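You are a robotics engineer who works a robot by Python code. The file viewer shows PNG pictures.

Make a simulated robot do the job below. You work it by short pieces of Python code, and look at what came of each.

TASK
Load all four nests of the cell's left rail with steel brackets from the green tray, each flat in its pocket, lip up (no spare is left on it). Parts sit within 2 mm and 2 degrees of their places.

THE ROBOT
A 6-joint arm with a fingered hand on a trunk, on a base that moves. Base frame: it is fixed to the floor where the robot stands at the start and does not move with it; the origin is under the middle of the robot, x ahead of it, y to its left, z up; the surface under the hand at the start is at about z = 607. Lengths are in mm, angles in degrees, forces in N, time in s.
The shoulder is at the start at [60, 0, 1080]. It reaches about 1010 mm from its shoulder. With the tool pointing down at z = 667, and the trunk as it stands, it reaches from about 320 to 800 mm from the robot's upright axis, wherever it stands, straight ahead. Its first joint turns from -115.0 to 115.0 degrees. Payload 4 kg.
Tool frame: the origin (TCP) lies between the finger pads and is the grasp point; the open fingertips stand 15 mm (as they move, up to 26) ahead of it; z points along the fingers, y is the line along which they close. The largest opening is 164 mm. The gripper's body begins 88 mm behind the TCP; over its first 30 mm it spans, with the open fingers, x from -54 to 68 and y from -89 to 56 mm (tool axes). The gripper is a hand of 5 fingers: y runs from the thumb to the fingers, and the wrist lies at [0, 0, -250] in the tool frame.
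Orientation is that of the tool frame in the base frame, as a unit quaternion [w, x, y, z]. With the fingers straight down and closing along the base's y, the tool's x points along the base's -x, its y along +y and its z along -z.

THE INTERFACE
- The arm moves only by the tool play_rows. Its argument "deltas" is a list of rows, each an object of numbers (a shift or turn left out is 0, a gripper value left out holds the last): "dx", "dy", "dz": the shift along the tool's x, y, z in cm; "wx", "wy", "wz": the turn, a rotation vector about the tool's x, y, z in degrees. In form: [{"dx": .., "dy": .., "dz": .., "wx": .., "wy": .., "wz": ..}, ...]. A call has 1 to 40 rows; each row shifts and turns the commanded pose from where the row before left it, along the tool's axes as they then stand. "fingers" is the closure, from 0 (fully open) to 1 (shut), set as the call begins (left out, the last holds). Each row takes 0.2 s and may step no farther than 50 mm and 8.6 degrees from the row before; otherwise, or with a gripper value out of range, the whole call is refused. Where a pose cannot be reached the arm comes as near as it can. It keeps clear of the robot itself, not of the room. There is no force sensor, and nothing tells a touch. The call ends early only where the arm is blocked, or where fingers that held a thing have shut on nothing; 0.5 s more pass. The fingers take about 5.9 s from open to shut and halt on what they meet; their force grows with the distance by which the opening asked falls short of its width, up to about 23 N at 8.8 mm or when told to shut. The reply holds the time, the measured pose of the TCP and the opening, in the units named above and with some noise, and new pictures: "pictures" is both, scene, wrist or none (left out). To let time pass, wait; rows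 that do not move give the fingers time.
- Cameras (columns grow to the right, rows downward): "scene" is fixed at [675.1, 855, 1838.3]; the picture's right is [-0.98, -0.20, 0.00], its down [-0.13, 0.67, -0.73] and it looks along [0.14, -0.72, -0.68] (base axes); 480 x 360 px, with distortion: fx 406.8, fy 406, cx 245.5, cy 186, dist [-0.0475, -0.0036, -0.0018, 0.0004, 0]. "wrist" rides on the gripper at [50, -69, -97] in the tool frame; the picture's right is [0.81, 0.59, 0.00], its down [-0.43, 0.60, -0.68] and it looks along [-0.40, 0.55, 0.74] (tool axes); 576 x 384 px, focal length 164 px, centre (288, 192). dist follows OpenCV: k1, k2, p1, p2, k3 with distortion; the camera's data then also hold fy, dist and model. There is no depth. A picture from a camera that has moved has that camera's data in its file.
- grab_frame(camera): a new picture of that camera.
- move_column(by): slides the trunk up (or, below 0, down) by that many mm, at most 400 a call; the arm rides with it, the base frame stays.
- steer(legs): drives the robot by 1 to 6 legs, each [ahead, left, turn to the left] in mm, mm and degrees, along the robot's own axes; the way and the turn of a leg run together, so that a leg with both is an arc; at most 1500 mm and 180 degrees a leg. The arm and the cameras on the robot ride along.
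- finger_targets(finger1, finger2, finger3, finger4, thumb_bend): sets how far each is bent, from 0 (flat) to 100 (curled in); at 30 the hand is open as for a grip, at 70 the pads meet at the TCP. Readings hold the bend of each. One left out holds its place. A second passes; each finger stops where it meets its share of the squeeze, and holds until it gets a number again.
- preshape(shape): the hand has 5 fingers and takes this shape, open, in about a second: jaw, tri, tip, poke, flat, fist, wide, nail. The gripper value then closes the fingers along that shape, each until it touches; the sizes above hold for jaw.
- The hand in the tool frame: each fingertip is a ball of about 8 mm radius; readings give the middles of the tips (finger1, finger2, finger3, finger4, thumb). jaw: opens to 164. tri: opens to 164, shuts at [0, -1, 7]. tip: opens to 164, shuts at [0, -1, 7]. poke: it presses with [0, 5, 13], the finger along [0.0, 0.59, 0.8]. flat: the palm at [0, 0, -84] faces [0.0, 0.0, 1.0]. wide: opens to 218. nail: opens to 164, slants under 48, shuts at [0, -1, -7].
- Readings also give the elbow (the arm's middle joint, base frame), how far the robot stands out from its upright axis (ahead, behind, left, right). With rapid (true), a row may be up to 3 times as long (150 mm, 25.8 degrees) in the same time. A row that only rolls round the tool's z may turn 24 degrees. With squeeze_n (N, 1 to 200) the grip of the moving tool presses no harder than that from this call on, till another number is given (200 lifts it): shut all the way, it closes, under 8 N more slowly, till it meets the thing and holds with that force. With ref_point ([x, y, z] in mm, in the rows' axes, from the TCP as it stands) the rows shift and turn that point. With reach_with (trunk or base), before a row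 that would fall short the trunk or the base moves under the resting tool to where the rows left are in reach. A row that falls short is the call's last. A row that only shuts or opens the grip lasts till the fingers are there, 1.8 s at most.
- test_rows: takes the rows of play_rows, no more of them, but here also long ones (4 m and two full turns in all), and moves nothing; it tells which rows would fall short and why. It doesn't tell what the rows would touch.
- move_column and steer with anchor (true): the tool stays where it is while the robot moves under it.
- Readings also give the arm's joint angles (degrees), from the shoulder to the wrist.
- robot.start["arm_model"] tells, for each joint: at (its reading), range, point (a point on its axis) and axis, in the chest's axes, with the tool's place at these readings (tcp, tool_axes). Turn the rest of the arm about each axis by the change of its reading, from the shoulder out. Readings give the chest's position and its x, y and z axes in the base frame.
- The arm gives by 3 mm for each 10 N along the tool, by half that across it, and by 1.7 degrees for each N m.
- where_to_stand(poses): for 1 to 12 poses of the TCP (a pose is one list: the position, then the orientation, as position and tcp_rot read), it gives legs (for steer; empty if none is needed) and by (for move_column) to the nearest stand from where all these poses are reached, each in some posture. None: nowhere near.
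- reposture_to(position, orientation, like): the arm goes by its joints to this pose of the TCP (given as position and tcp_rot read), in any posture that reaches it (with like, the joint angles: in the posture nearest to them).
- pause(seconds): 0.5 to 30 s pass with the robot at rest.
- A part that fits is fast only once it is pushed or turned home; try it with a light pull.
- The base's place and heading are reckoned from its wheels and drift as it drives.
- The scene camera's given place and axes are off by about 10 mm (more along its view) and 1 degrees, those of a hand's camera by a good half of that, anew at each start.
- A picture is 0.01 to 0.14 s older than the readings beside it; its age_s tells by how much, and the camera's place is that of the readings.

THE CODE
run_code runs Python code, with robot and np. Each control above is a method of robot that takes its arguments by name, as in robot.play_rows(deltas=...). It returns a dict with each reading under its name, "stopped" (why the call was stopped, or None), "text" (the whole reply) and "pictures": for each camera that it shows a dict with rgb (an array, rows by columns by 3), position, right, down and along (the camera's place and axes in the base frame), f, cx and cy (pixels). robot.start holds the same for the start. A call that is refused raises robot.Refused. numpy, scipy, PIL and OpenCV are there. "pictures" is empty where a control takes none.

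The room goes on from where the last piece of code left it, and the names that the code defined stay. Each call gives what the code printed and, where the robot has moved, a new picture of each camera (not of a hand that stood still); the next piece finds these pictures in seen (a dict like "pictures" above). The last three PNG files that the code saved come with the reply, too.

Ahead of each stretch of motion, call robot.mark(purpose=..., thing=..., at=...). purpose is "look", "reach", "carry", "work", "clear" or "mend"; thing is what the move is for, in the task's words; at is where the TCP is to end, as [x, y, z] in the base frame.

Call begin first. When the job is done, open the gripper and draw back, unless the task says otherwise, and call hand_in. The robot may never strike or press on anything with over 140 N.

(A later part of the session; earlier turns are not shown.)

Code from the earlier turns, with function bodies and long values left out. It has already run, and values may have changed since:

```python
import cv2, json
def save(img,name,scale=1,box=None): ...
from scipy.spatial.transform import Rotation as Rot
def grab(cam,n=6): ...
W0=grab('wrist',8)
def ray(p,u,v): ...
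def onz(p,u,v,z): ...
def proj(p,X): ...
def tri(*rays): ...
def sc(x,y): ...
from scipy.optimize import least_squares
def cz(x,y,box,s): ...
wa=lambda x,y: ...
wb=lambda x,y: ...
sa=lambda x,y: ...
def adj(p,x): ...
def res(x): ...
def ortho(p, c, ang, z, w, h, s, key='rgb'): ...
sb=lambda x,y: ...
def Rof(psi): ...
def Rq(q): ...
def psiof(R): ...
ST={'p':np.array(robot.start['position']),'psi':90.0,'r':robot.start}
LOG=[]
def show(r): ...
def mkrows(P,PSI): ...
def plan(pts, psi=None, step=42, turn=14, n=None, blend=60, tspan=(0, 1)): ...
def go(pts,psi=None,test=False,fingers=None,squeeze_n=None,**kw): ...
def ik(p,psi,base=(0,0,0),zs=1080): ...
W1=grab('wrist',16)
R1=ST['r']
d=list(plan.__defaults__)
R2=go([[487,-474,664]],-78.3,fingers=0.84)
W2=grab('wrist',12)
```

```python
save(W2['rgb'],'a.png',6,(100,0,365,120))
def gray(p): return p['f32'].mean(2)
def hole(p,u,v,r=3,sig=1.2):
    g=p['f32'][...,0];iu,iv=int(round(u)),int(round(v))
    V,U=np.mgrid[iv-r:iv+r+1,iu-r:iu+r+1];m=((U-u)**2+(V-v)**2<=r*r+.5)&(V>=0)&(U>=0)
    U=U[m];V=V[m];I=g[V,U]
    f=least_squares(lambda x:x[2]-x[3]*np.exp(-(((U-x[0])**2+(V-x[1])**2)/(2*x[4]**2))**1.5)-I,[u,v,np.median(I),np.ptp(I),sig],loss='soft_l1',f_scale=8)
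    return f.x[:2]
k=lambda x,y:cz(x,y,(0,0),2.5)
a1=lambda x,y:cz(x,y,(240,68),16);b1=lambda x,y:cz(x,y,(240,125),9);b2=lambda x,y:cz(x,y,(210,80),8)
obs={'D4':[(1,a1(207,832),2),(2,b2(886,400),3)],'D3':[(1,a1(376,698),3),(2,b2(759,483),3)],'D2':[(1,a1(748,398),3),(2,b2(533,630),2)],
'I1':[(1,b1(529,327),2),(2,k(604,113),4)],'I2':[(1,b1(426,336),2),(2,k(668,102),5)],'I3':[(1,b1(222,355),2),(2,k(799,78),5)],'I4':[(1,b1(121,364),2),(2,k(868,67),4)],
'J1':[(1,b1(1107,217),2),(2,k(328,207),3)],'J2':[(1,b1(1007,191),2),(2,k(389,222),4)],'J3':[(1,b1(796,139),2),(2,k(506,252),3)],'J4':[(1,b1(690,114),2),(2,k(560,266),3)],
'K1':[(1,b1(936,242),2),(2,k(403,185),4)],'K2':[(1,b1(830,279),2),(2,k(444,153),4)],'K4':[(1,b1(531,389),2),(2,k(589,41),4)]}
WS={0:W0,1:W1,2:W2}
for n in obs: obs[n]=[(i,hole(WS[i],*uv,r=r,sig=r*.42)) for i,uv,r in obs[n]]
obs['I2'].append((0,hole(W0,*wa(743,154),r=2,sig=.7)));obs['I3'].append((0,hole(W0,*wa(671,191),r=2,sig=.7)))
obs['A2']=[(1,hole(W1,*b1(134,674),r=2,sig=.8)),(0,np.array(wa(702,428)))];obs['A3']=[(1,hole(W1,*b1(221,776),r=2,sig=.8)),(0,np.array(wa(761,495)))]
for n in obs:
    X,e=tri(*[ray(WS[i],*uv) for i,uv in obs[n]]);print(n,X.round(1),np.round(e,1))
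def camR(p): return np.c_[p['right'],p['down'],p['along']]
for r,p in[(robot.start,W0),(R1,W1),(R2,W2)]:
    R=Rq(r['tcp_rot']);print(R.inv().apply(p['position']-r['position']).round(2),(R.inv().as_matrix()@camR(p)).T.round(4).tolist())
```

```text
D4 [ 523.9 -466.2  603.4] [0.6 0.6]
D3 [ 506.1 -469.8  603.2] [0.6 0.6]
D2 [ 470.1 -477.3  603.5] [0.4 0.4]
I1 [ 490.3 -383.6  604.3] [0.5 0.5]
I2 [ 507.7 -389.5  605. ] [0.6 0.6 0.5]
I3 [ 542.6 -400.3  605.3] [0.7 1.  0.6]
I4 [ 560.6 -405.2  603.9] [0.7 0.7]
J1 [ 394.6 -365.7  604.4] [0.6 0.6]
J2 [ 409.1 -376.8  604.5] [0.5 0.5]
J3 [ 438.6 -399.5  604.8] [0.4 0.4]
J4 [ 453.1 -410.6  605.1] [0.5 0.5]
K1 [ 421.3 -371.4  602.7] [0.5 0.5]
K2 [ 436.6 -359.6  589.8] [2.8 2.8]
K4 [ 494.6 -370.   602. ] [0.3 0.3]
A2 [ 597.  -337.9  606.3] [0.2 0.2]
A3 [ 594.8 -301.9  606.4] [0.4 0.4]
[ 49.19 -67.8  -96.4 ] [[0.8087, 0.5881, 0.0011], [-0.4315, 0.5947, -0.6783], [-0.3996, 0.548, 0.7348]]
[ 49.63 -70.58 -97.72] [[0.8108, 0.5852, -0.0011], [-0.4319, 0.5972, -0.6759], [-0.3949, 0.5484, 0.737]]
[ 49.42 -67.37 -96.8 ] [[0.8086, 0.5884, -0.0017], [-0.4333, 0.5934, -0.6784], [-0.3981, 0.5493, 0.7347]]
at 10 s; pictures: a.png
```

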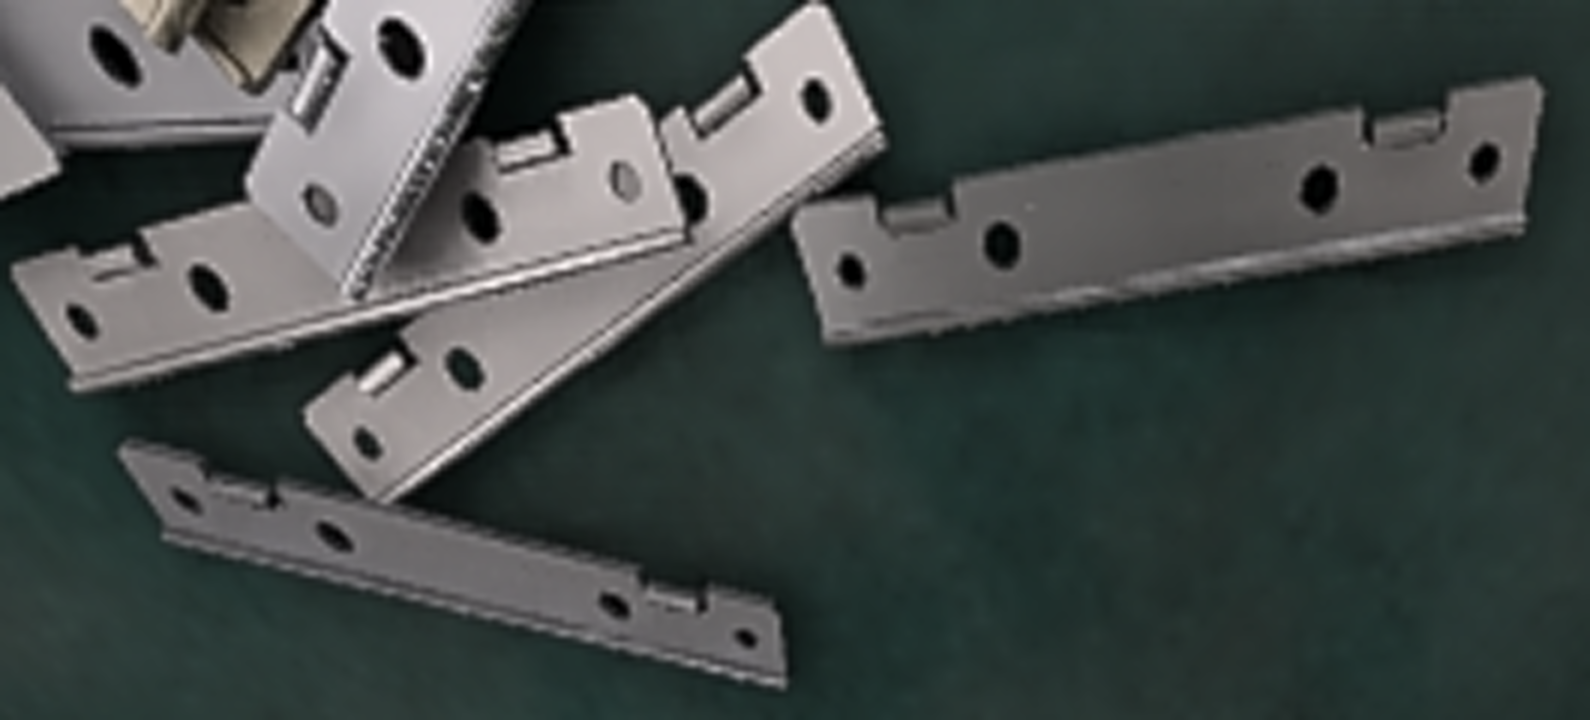

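```python
r=robot.grab_frame(camera='wrist');print([k for k in r],{k:v for k,v in r['pictures']['wrist'].items() if k!='rgb'})
C0=np.array([50,-68.8,-97.]);az=np.radians(-54);el=np.arcsin(.7355)
al=np.array([-np.cos(az)*np.cos(el),-np.sin(az)*np.cos(el),np.sin(el)]);rt=np.array([-np.sin(az),np.cos(az),0]);M0=np.c_[rt,np.cross(al,rt),al];print(M0.T.round(4))
def tcp_of(p):
    R=Rot.from_matrix(camR(p)@M0.T);return p['position']-R.apply(C0),R
for p in(W0,W1,W2):
    t,R=tcp_of(p);print(t.round(1),psiof(R).round(2),R.apply([0,0,1]).round(4))
AM=robot.start['arm_model']
def fk(r):
    q=np.array(r['joint angles'])-AM['at'];p=np.array(AM['tcp']);R=Rot.from_matrix(np.array(AM['tool_axes']).T)
    for i in range(6,-1,-1):
        T=Rot.from_rotvec(np.array(AM['axis'][i])*np.radians(q[i]));p=T.apply(p-AM['point'][i])+AM['point'][i];R=T*R
    C=Rot.from_matrix(np.array(r['chest axes']).T);return C.apply(p)+r['chest position'],C*R
for r in(robot.start,LOG[0],R1,R2):
    t,R=fk(r);print('fk',t.round(1),psiof(R).round(2),R.apply([0,0,1]).round(4),r['position'],r['chest axes'])
def mkcam(t,R,m):
    M=R.as_matrix()@Rot.from_rotvec(np.radians(m[:3])).as_matrix()@M0
    return dict(position=t+R.apply(C0+m[3:6]),right=M[:,0],down=M[:,1],along=M[:,2],f=164.1,cx=287.5,cy=191.5)
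I3=Rot.identity()
def edgepts(p,c,rad,angs):
    g=p['f32'];o=[]
    for a in np.radians(angs):
        s=np.arange(rad-4,rad+4,.1);u=c[0]+s*np.cos(a);v=c[1]+s*np.sin(a)
        I=cv2.remap(g,u[None].astype(np.float32),v[None].astype(np.float32),cv2.INTER_CUBIC)[0]
        d=np.linalg.norm(I[8:]-I[:-8],axis=1);i=np.argmax(d)+4;o.append((u[i],v[i]))
    return o
sil=[(R2['fingertips'][2],[b2(*q) for q in[(553,1005),(580,968),(632,953),(683,968),(710,1005)]]),
(R2['fingertips'][1],[b2(*q) for q in[(880,857),(830,845),(778,868),(752,930),(768,995)]]),
(R2['fingertips'][4],[b2(*q) for q in[(565,680),(584,735),(570,795),(525,838),(465,849)]])]
obs.pop('K2',None);names=list(obs)
def bundle(usetips=True):
    X0=np.array([tri(*[ray(WS[i],*uv) for i,uv in obs[n]])[0] for n in names]);T=[tcp_of(WS[i]) for i in range(3)]
    def res(x):
        m=x[:6];o=[m[:3]/.4,m[3:]/3.5];cams=[]
        for i in range(3):
            e=x[8+6*i:14+6*i];o+=[e[:3]/.1,e[3:]/.6];cams.append(mkcam(T[i][0]+e[3:],Rot.from_rotvec(np.radians(e[:3]))*T[i][1],m))
        X=x[26:].reshape(-1,3)
        for n,P in zip(names,X):
            for i,uv in obs[n]: o.append((proj(cams[i],P)[0]-uv)/.3)
        if usetips:
            c=mkcam(np.zeros(3),I3,m)
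            for j,(tp,pts) in enumerate(sil):
                for uv in pts:
                    O,d=ray(c,*uv);o.append([(np.linalg.norm(np.cross(tp-O,d))-x[6+(j==2)])/.7])
        o.append((x[6:8]-8.3)/.7)
        return np.concatenate(o)
    f=least_squares(res,np.r_[np.zeros(6),8,8,np.zeros(18),X0.ravel()],loss='soft_l1')
    sd=np.sqrt(np.diag(np.linalg.inv(f.jac.T@f.jac)))
    print(f.cost,f.x[:8].round(2),sd[:8].round(2),f.x[8:26].round(2))
    for n,P in zip(names,f.x[26:].reshape(-1,3)):print(n,P.round(1),end='; ')
    print(sd[26:29]);return f.x
x_a=bundle(False);x_b=bundle(True)
```

```text
['stopped', 'text', 'taken', 'pictures'] {'position': array([ 522.1, -395.9,  762. ]), 'right': array([ 0.912 , -0.4103, -0.002 ]), 'down': array([-0.3009, -0.6721,  0.6766]), 'along': array([-0.2789, -0.6164, -0.7364]), 'f': 164.1, 'cx': 288.0, 'cy': 192.0, 'age_s': 0.13}
[[ 0.809   0.5878  0.    ]
 [-0.4323  0.595  -0.6775]
 [-0.3982  0.5481  0.7355]]
[ 461.7 -215.2 1109.2] 89.97 [-5.e-04  1.e-04 -1.e+00]
[ 483.9 -439.6  731.3] 102.81 [-0.0038 -0.0019 -1.    ]
[ 487.1 -473.3  664.9] -78.22 [-0.0013  0.002  -1.    ]
fk [ 459.7 -215.  1110.4] 90.0 [-0.  0. -1.] [460.7, -216.2, 1109.7] [[1.0, 0.0, -0.0008], [0.0, 1.0, -0.0002], [0.0008, 0.0002, 1.0]]
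fk [ 459.8 -215.  1110.4] 90.0 [-0.  0. -1.] [460.6, -216.1, 1110.1] [[1.0, 0.0, -0.0008], [0.0, 1.0, -0.0002], [0.0008, 0.0002, 1.0]]
fk [ 482.9 -438.7  731.2] 102.72 [-0.0031 -0.0013 -1.    ] [483.6, -437.9, 730.8] [[1.0, 0.0, -0.0014], [0.0, 1.0, 0.0009], [0.0014, -0.0009, 1.0]]
fk [ 485.2 -473.1  665. ] -78.18 [-0.0021  0.0049 -1.    ] [487.3, -471.6, 665.0] [[1.0, 0.0, -0.0014], [0.0, 1.0, 0.0012], [0.0014, -0.0012, 1.0]]
1.8203271025360097 [ 0.19 -0.13  0.21 -0.53  0.51 -0.01  8.3   8.3 ] [0.27 0.23 0.38 1.3  1.59 3.5  0.7  0.7 ] [ 0.02  0.03 -0.02 -0.12  0.06 -0.01 -0.01 -0.02  0.01  0.13 -0.04 -0.16
  0.01  0.02 -0.01 -0.01 -0.02  0.18]
D4 [ 523.6 -466.2  606.2]; D3 [ 506.  -469.6  606. ]; D2 [ 470.4 -477.   606.3]; I1 [ 490.6 -384.6  607.6]; I2 [ 507.8 -389.9  607.2]; I3 [ 542.5 -400.6  607.3]; I4 [ 559.8 -406.   607.1]; J1 [ 396.4 -366.8  607.7]; J2 [ 410.7 -377.7  607.7]; J3 [ 439.6 -400.   608. ]; J4 [ 453.9 -411.   608.2]; K1 [ 422.8 -372.4  606. ]; K4 [ 494.8 -371.2  605.5]; A2 [ 597.9 -338.1  607.6]; A3 [ 595.9 -302.   607.5]; [0.71311396 0.5651024  4.22007361]
6.26353502200816 [ 0.29 -0.15  0.45 -0.64  1.46 -2.18  8.67  8.7 ] [0.26 0.23 0.43 1.21 1.5  1.27 0.38 0.43] [ 0.01  0.01 -0.01 -0.06  0.02  0.   -0.02 -0.02  0.01  0.06 -0.09 -0.24
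  0.01  0.01 -0.   -0.    0.08  0.24]
D4 [ 523.3 -466.2  609.6]; D3 [ 505.9 -469.6  609.4]; D2 [ 470.4 -476.7  609.6]; I1 [ 490.9 -385.1  611. ]; I2 [ 507.9 -390.5  610.6]; I3 [ 542.3 -401.2  610.8]; I4 [ 559.4 -406.7  610.6]; J1 [ 397.4 -367.1  611.1]; J2 [ 411.6 -378.   611.1]; J3 [ 440.2 -400.3  611.4]; J4 [ 454.3 -411.3  611.6]; K1 [ 423.6 -372.7  609.4]; K4 [ 495.1 -371.8  608.9]; A2 [ 597.9 -339.1  610.6]; A3 [ 596.1 -303.   610.3]; [0.67898119 0.57227608 1.68116536]
at 10 s; pictures: none, as the robot has not moved
```

```python
MT=x_b[:6].copy()
def cal(p):
    t,R=tcp_of(p);q=dict(p);q.update(mkcam(t,R,MT));q['tcp']=t;q['R']=R;return q
def toolcam(p):
    q=dict(p);q.update(mkcam(np.zeros(3),I3,MT));return q
c2=cal(W2);c1=cal(W1)
print([onz(c2,*k(*q),608).round(0) for q in[(205,355),(5,165),(385,420)]],[onz(c1,*k(*q),608).round(0) for q in[(968,88),(1055,208)]])
print(tri(ray(c2,*k(107,404)),ray(c1,*k(1018,74))))
a,b=onz(c1,*k(968,88),608)[:2],onz(c1,*k(1055,208),608)[:2]
clr=abs(np.cross(np.r_[(b-a)/np.linalg.norm(b-a),0],np.r_[np.array([370.9,-460.2])-a,0])[2]);print(clr)
if clr>14:
    R3=go([[488.4,-475.3,612.5]],-78.8,step=20)
    W3=grab('wrist',12);print(tcp_of(W3)[0])
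    save(W3['rgb'],'b.png',10,(220,130,360,250))
```

```text
[array([ 299., -378.,  608.]), array([ 316., -318.,  608.]), array([ 337., -430.,  608.])] [array([ 360., -482.,  608.]), array([ 325., -423.,  608.])]
(array([ 369.57702708, -436.15930741,  673.40196799]), [52.52676470451267, 52.526764704512885])
20.397410394188988
t 11.4 pos [491.2, -473.5, 621.6] psi -79.08 z-axis [-0.0087 -0.035  -0.9993] w 24.2 stopped None
  joints [47.1, 71.3, 0.0, 68.8, -2.6, 38.8, 33.9] base [1.8, -0.3, 0.1] chest [0.9, 1.4, 1080.2] 
  tips [[112.2, -36.4, -11.0], [11.6, 17.2, -7.2], [-10.1, 11.1, -10.5], [-112.6, -37.0, -11.3], [0.2, -21.4, -7.1]] bend [0.0, 70.0, 73.0, 0.0, 58.0]
[ 491.55941108 -473.37511431  621.69466931]
at 11 s; pictures: scene, wrist, b.png
```

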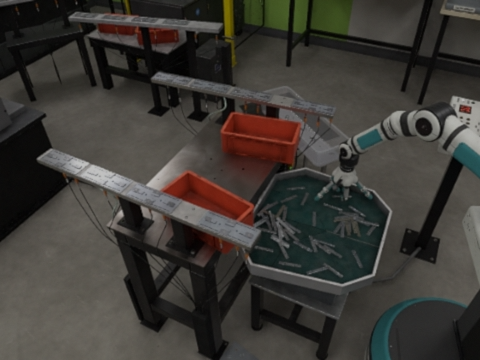

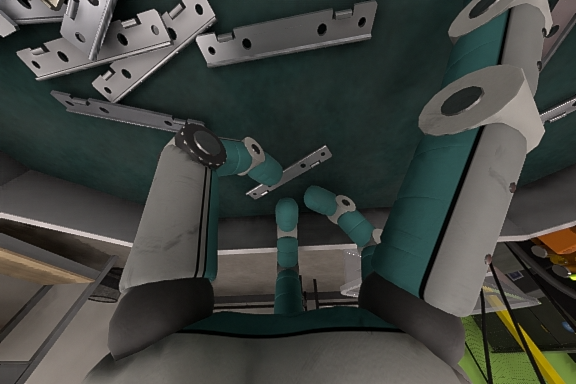

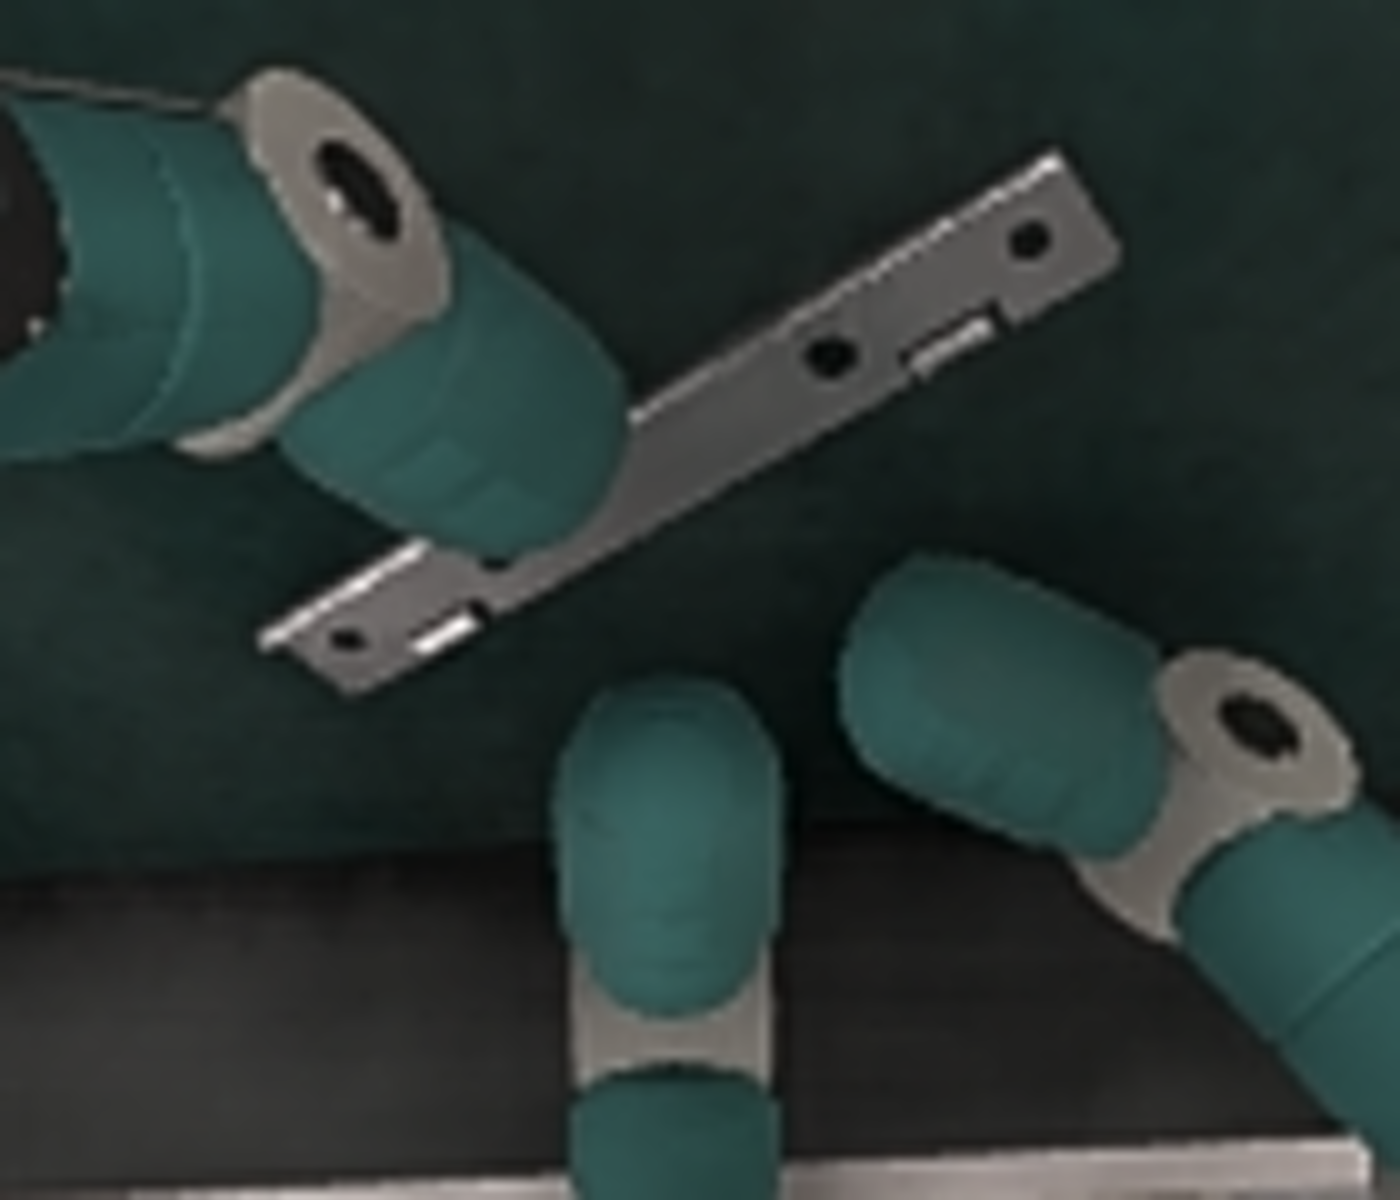

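```python
save(W3['rgb'],'a.png',8,(185,0,385,80))
save(W3['rgb'],'b.png',7,(10,0,225,140))
tc=toolcam(W3)
for n,uv in[('PIP',(204,146)),('DIP',(255.5,149))]:
    o,d=ray(tc,*uv);print(n,[(o+d*(x-o[0])/d[0]).round(0) for x in(9,11)])
o,d=ray(tc,*cz(1260,725,(220,130),10));nn=np.array([np.sin(np.radians(54)),-np.cos(np.radians(54)),0]);print('f2 DIP',o+d*(9-o@nn)/(d@nn))
c0=cal(W0)
im=ortho(c0,(590,-290),0,609,620,620,2.2).copy()
for x in range(300,901,100):
    for y in range(-600,1,100):
        q=(int(682+(x-590)*2.2),int(682-(y+290)*2.2));cv2.circle(im,q,2,(255,255,0),-1);cv2.putText(im,f'{x},{y}',q,0,.4,(255,255,0))
save(im,'c.png')
```

```text
PIP [array([  9., -63., -45.]), array([ 11., -63., -48.])]
DIP [array([  9., -43., -17.]), array([ 11., -44., -21.])]
f2 DIP [ 31.50001136  28.04433159 -15.17306784]
at 11 s; pictures: a.png, b.png, c.png
```

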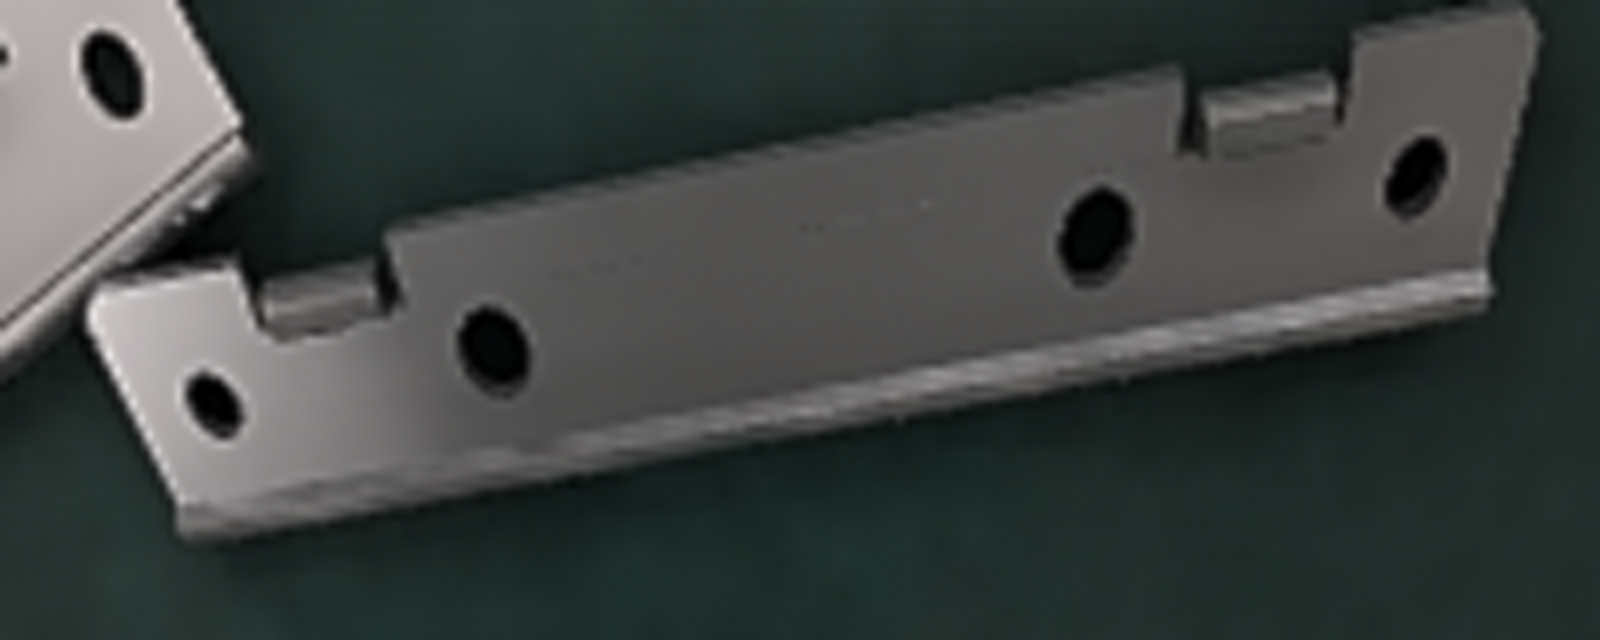

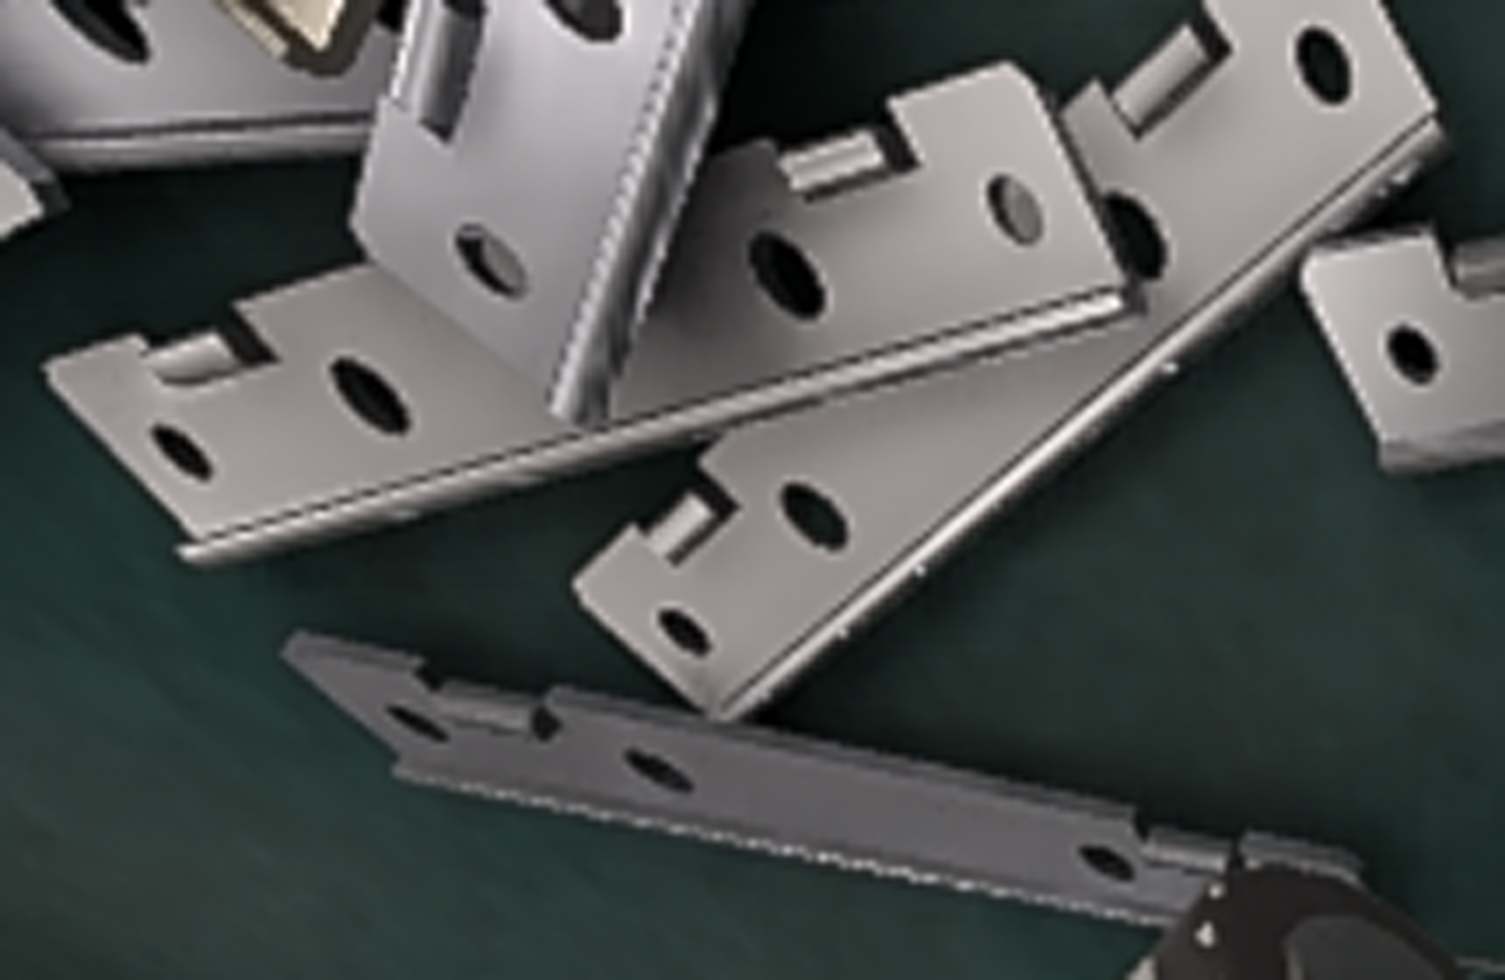

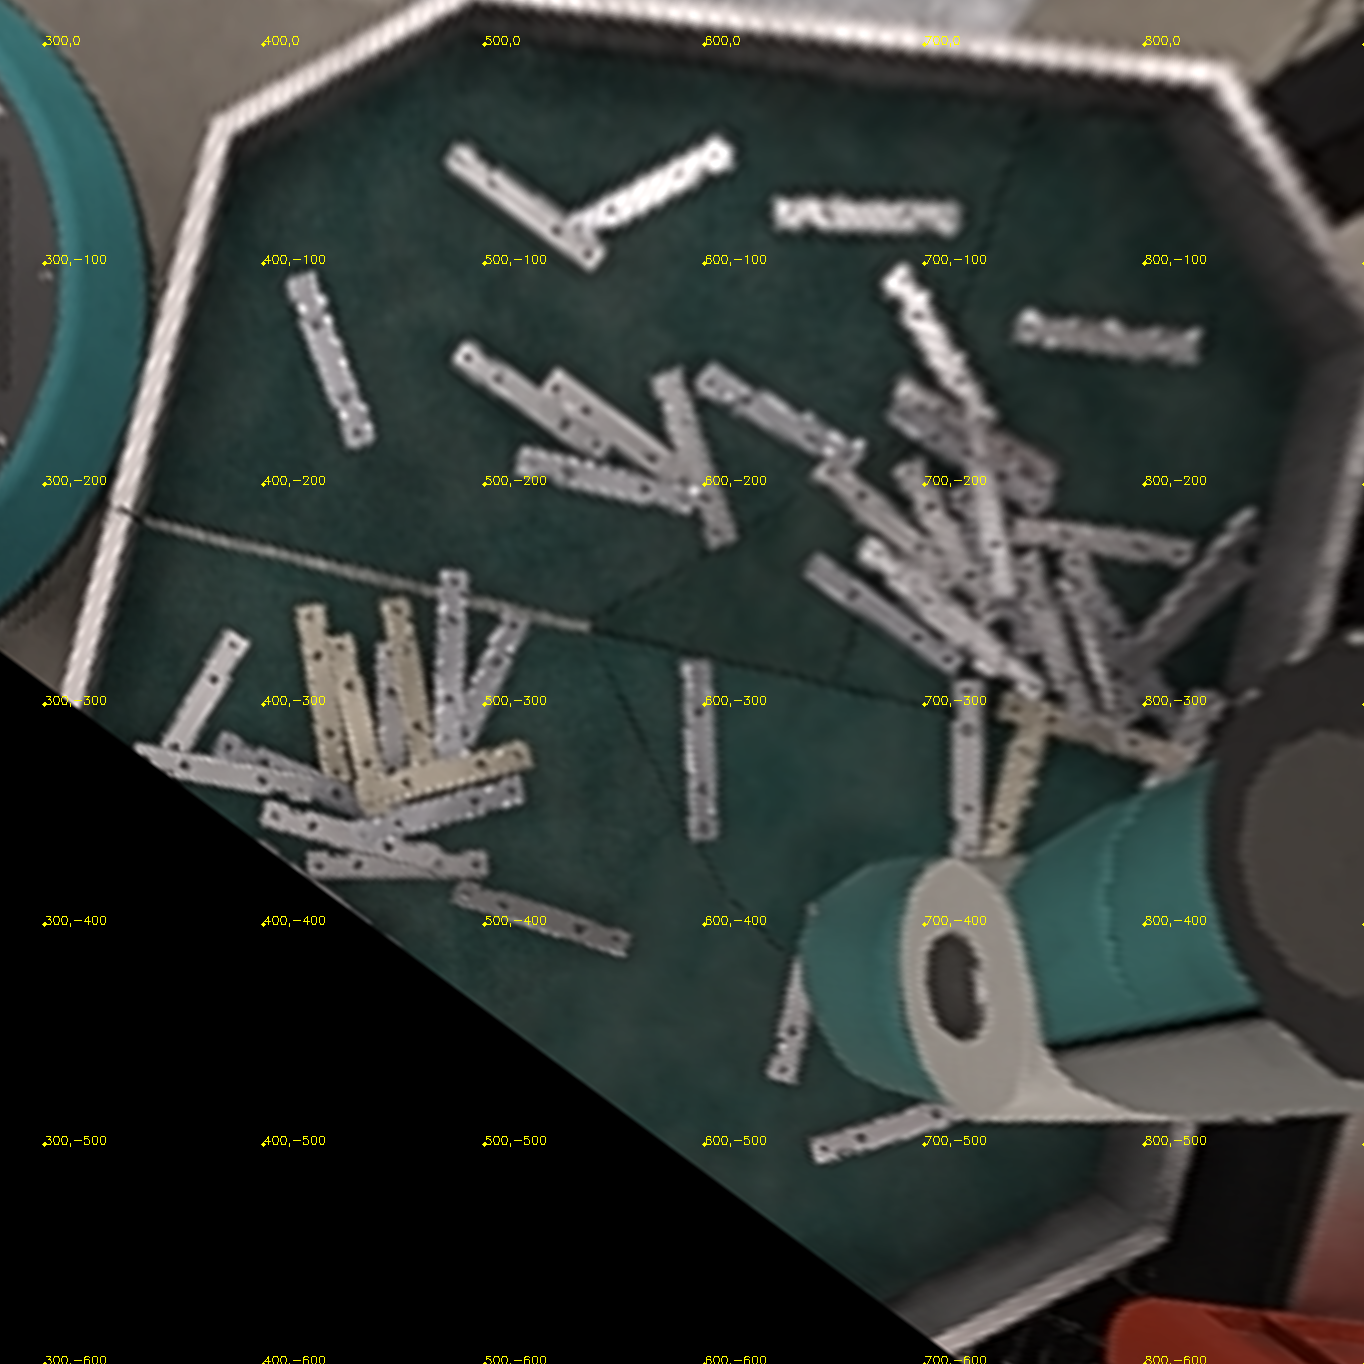

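```python
robot.mark(purpose='mend',thing='steel bracket in the middle of the green tray',at=[599,-321,645])
R4=go([[492,-468,690],[598.7,-321,690],[598.7,-321,640]],3.0,tspan=(.2,.85),step=30,blend=45)
W4=grab('wrist',12);print(tcp_of(W4)[0])
save(W4['rgb'],'a.png',2.5)
save(W4['rgb'],'b.png',10,(220,100,360,230))
```

```text
t 16.0 pos [598.1, -319.0, 642.4] psi 2.84 z-axis [-0.0014 -0.0014 -1.    ] w 25.6 stopped None
  joints [30.7, 66.9, 0.0, 74.2, -0.2, 38.8, -33.5] base [1.8, -0.5, 0.1] chest [2.9, -0.1, 1080.0] 
  tips [[112.2, -36.4, -11.0], [11.6, 17.2, -7.2], [-12.8, 16.9, -7.5], [-112.6, -37.0, -11.3], [0.2, -21.4, -7.1]] bend [0.0, 70.0, 69.0, 0.0, 58.0]
[ 597.4796135  -320.11306447  642.13028905]
at 16 s; pictures: scene, wrist, a.png, b.png
```

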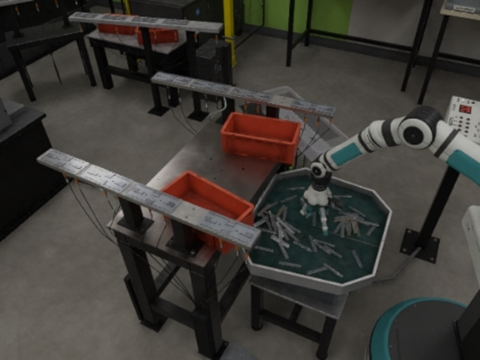

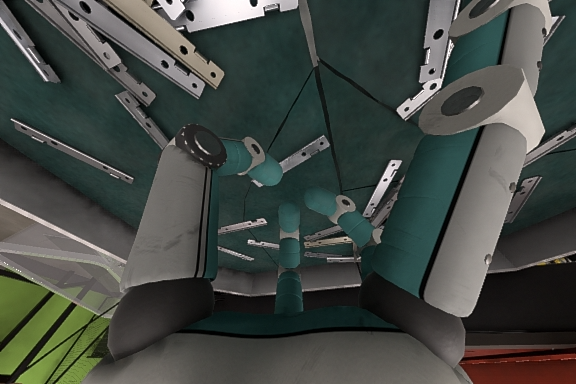

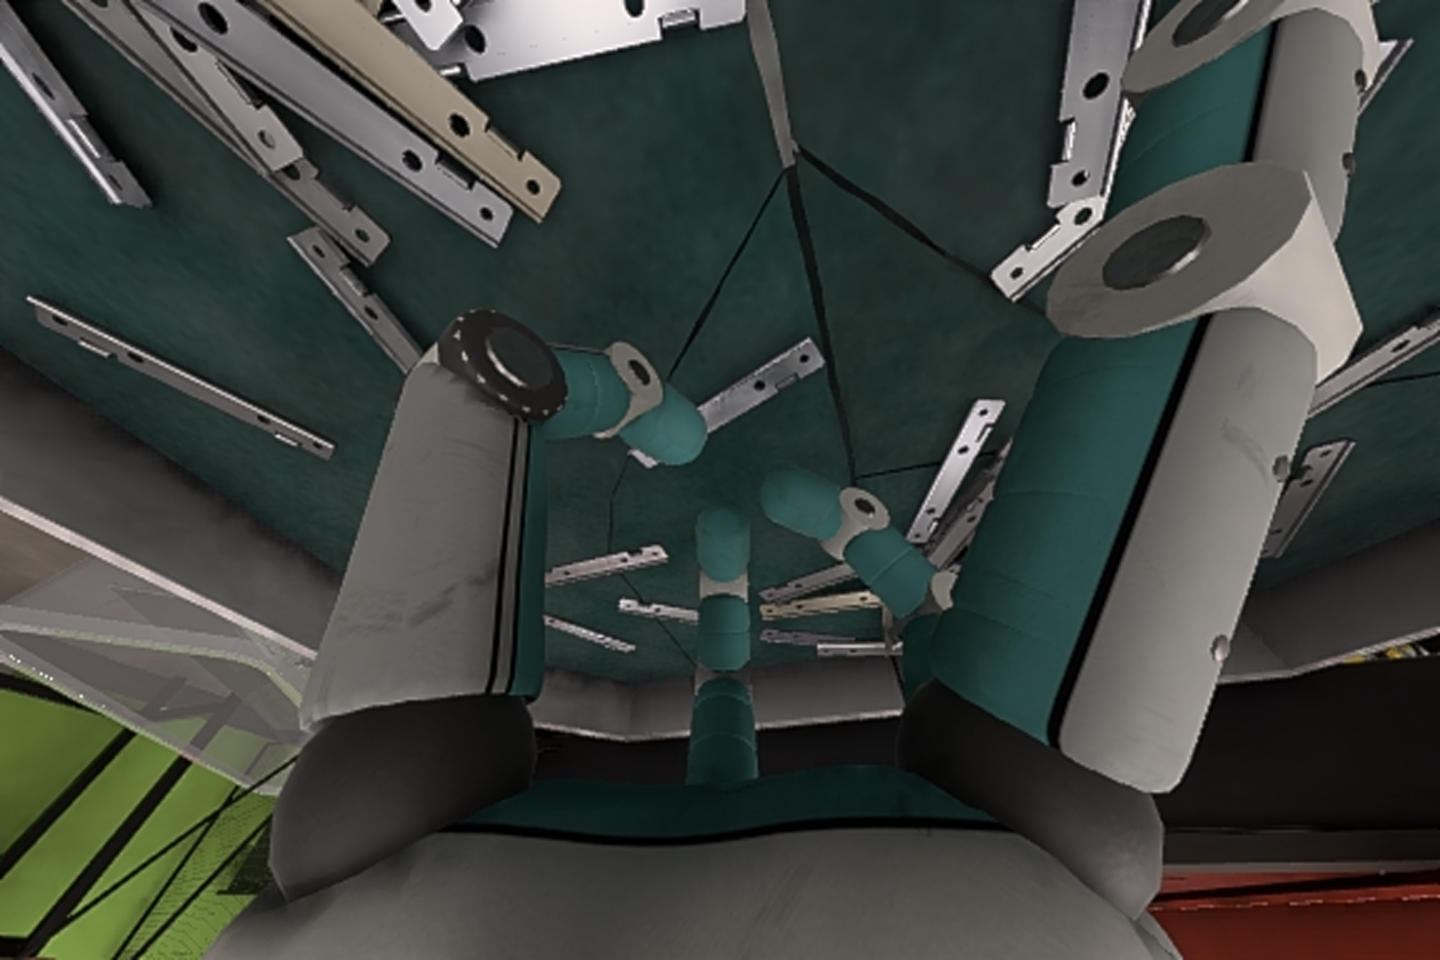

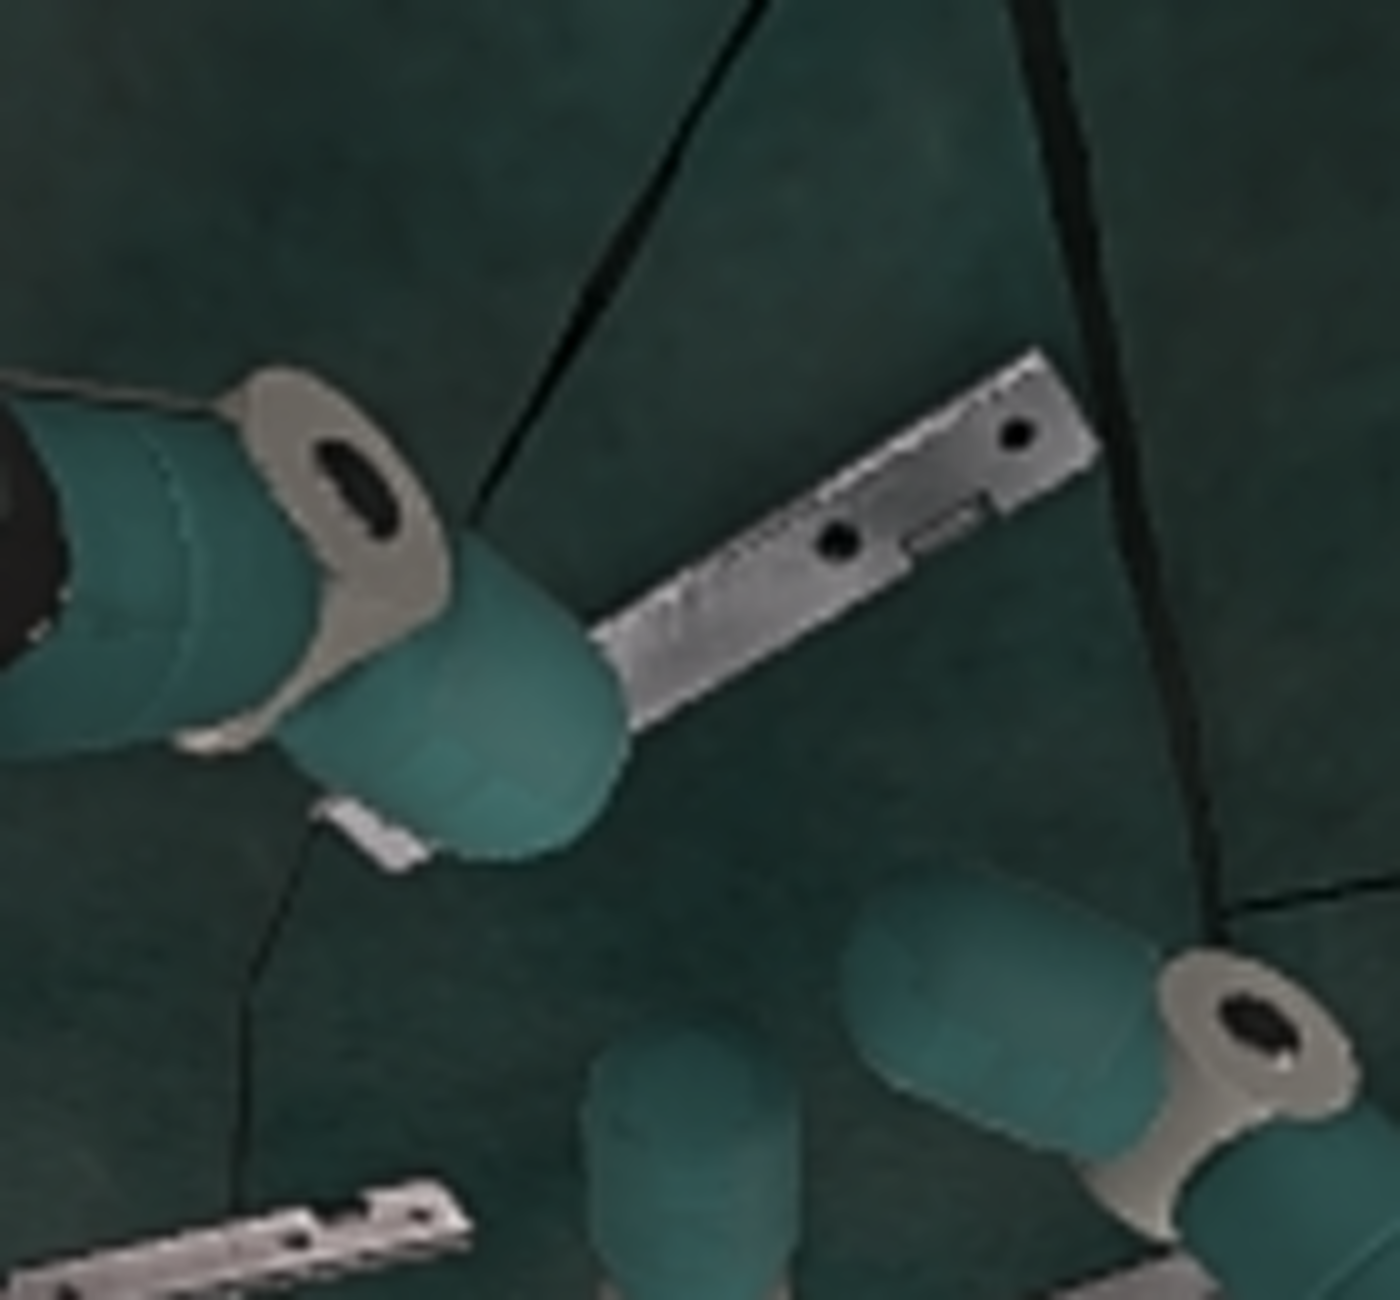

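```python
c4=cal(W4);z4=lambda x,y:cz(x,y,(220,100),10)
h3=onz(c4,*hole(W4,*z4(838,541),r=4,sig=2),610.3);h4=onz(c4,*hole(W4,*z4(1016,434),r=4,sig=1.6),610.3)
e=[onz(c4,*z4(*q),610.3) for q in[(1100,447),(395,872)]];print(h3,h4,e,np.degrees(np.arctan2(*(e[0]-e[1])[1::-1])))
u=(e[0]-e[1])/np.linalg.norm(e[0]-e[1]);cA=h3-18*u;psi=np.degrees(np.arctan2(u[1],u[0]))-90
tgt=cA+1.7*Rof(psi).apply([0,1,0]);d=tgt-c4['tcp'];print(cA,psi,d)
robot.mark(purpose='reach',thing='steel bracket in the green tray',at=[float(tgt[0]),float(tgt[1]),609])
if np.linalg.norm(d[:2])<5 and abs(psi-3)<2:
    R5=go([[ST['p'][0]+d[0],ST['p'][1]+d[1],610.0]],psi,step=12)
    W5=grab('wrist',12);print(tcp_of(W5)[0],ST['p'])
    save(W5['rgb'],'b.png',10,(220,130,360,250))
```

```text
[ 596.85237693 -303.8130444   610.3       ] [ 596.35460442 -286.26441419  610.3       ] [array([ 601.34705535, -280.81740292,  610.3       ]), array([ 605.34076815, -362.62955332,  610.3       ])] 92.79471187975966
[ 597.73001346 -321.79163595  610.3       ] 2.79471187975966 [  1.94837804  -1.59568358 -31.83028905]
t 17.3 pos [600.8, -322.1, 611.8] psi 2.84 z-axis [-0.0014 -0.0014 -1.    ] w 25.6 stopped None
  joints [30.8, 71.3, 0.0, 70.5, -0.2, 38.0, -33.6] base [1.8, -0.5, 0.1] chest [3.0, -0.1, 1080.0] 
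  tips [[112.2, -36.4, -11.0], [11.6, 17.2, -7.2], [-12.8, 16.9, -7.5], [-112.6, -37.0, -11.3], [0.2, -21.4, -7.1]] bend [0.0, 70.0, 69.0, 0.0, 58.0]
[ 598.67977334 -322.03477872  611.21951694] [ 600.64837804 -322.59568358  610.        ]
at 17 s; pictures: scene, wrist, b.png
```

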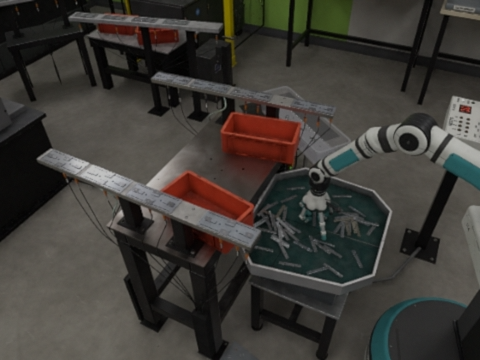

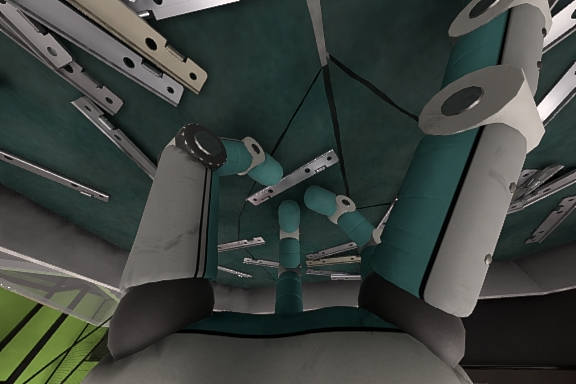

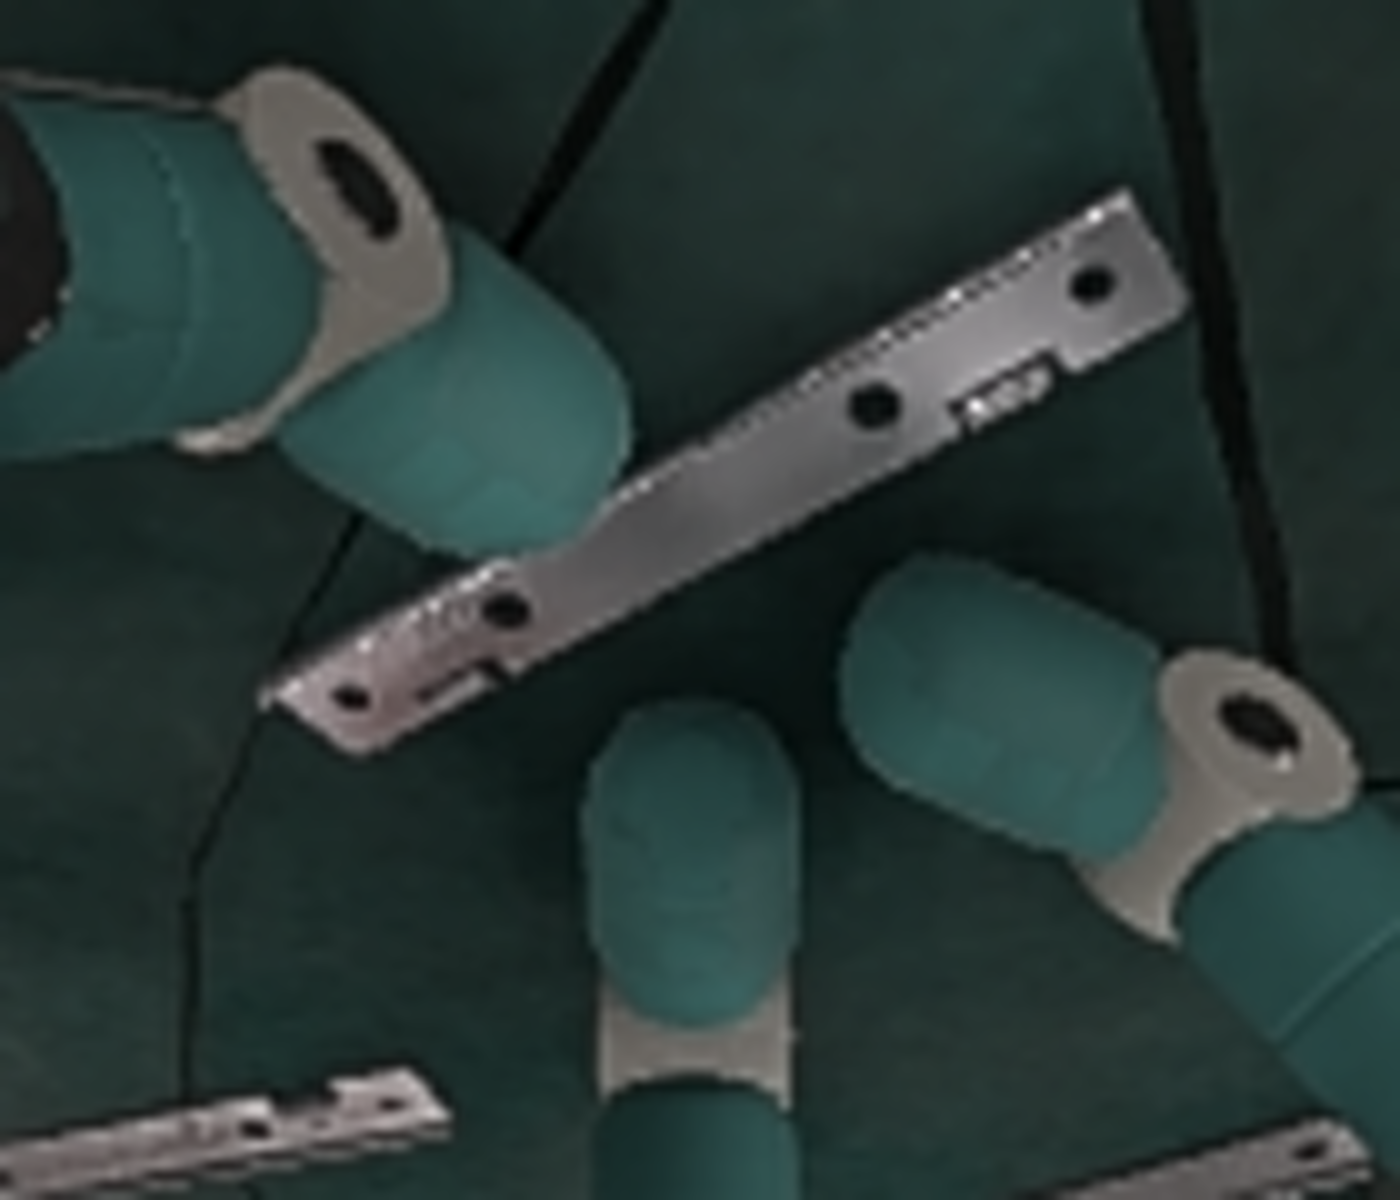

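```python
HS=np.array([-35.9,-18.05,18.05,35.9])
zz=lambda x,y:cz(x,y,(220,130),10)
def brfit(p,uvs,cam=None,idx=(0,1,2,3),level=False):
    cam=cam or toolcam(p);H=np.array([hole(p,*uv,r=[3,3,4,4][i],sig=[1.2,1.6,2,1.7][i]) for uv,i in zip(uvs,idx)])
    def pts(x):
        a,b=np.radians(x[3:5]);return x[:3]+np.outer(HS[list(idx)],[np.cos(a)*np.cos(b),np.sin(a)*np.cos(b),np.sin(b)])
    f=least_squares(lambda x:np.r_[(proj(cam,pts(x))-H).ravel(),x[4]*(10 if level else .01)],[0,0,0,0,0.])
    print('bracket in tool: centre',f.x[:3].round(2),'yaw,pitch',f.x[3:].round(2),'res',np.abs(f.fun[:-1]).max().round(2));return f.x
uv5=[zz(352,697),zz(505,610),zz(876,406),zz(1092,285)]
brfit(W5,uv5);brfit(W5,uv5,level=True)
R6=go([ST['p']+[0,0,-3.5]],n=2)
W6=grab('wrist',8);print(tcp_of(W6)[0],ST['p'],fk(R6)[0],fk(R5)[0])
save(W6['rgb'],'b.png',10,(220,130,360,250))
```

```text
bracket in tool: centre [ 0.95 -2.84  0.73] yaw,pitch [-0.91 -2.34] res 0.2
bracket in tool: centre [ 0.34 -1.59  2.66] yaw,pitch [ 0.58 -0.  ] res 0.34
t 18.0 pos [599.6, -321.5, 606.9] psi 2.92 z-axis [ 1.0e-04 -2.8e-03 -1.0e+00] w 25.5 stopped None
  joints [30.8, 71.8, 0.0, 70.2, -0.2, 37.9, -33.7] base [1.8, -0.5, 0.1] chest [2.8, -0.0, 1080.1] 
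  tips [[112.2, -36.4, -11.0], [11.6, 17.2, -7.2], [-12.3, 16.6, -7.6], [-112.6, -37.0, -11.3], [0.2, -21.4, -7.1]] bend [0.0, 70.0, 70.0, 0.0, 58.0]
[ 599.82240414 -322.73715061  609.04685937] [ 600.64837804 -322.59568358  606.5       ] [ 599.86157237 -321.57473317  608.1671729 ] [ 600.71502098 -322.0473738   611.98030532]
at 18 s; pictures: scene, wrist, b.png
```

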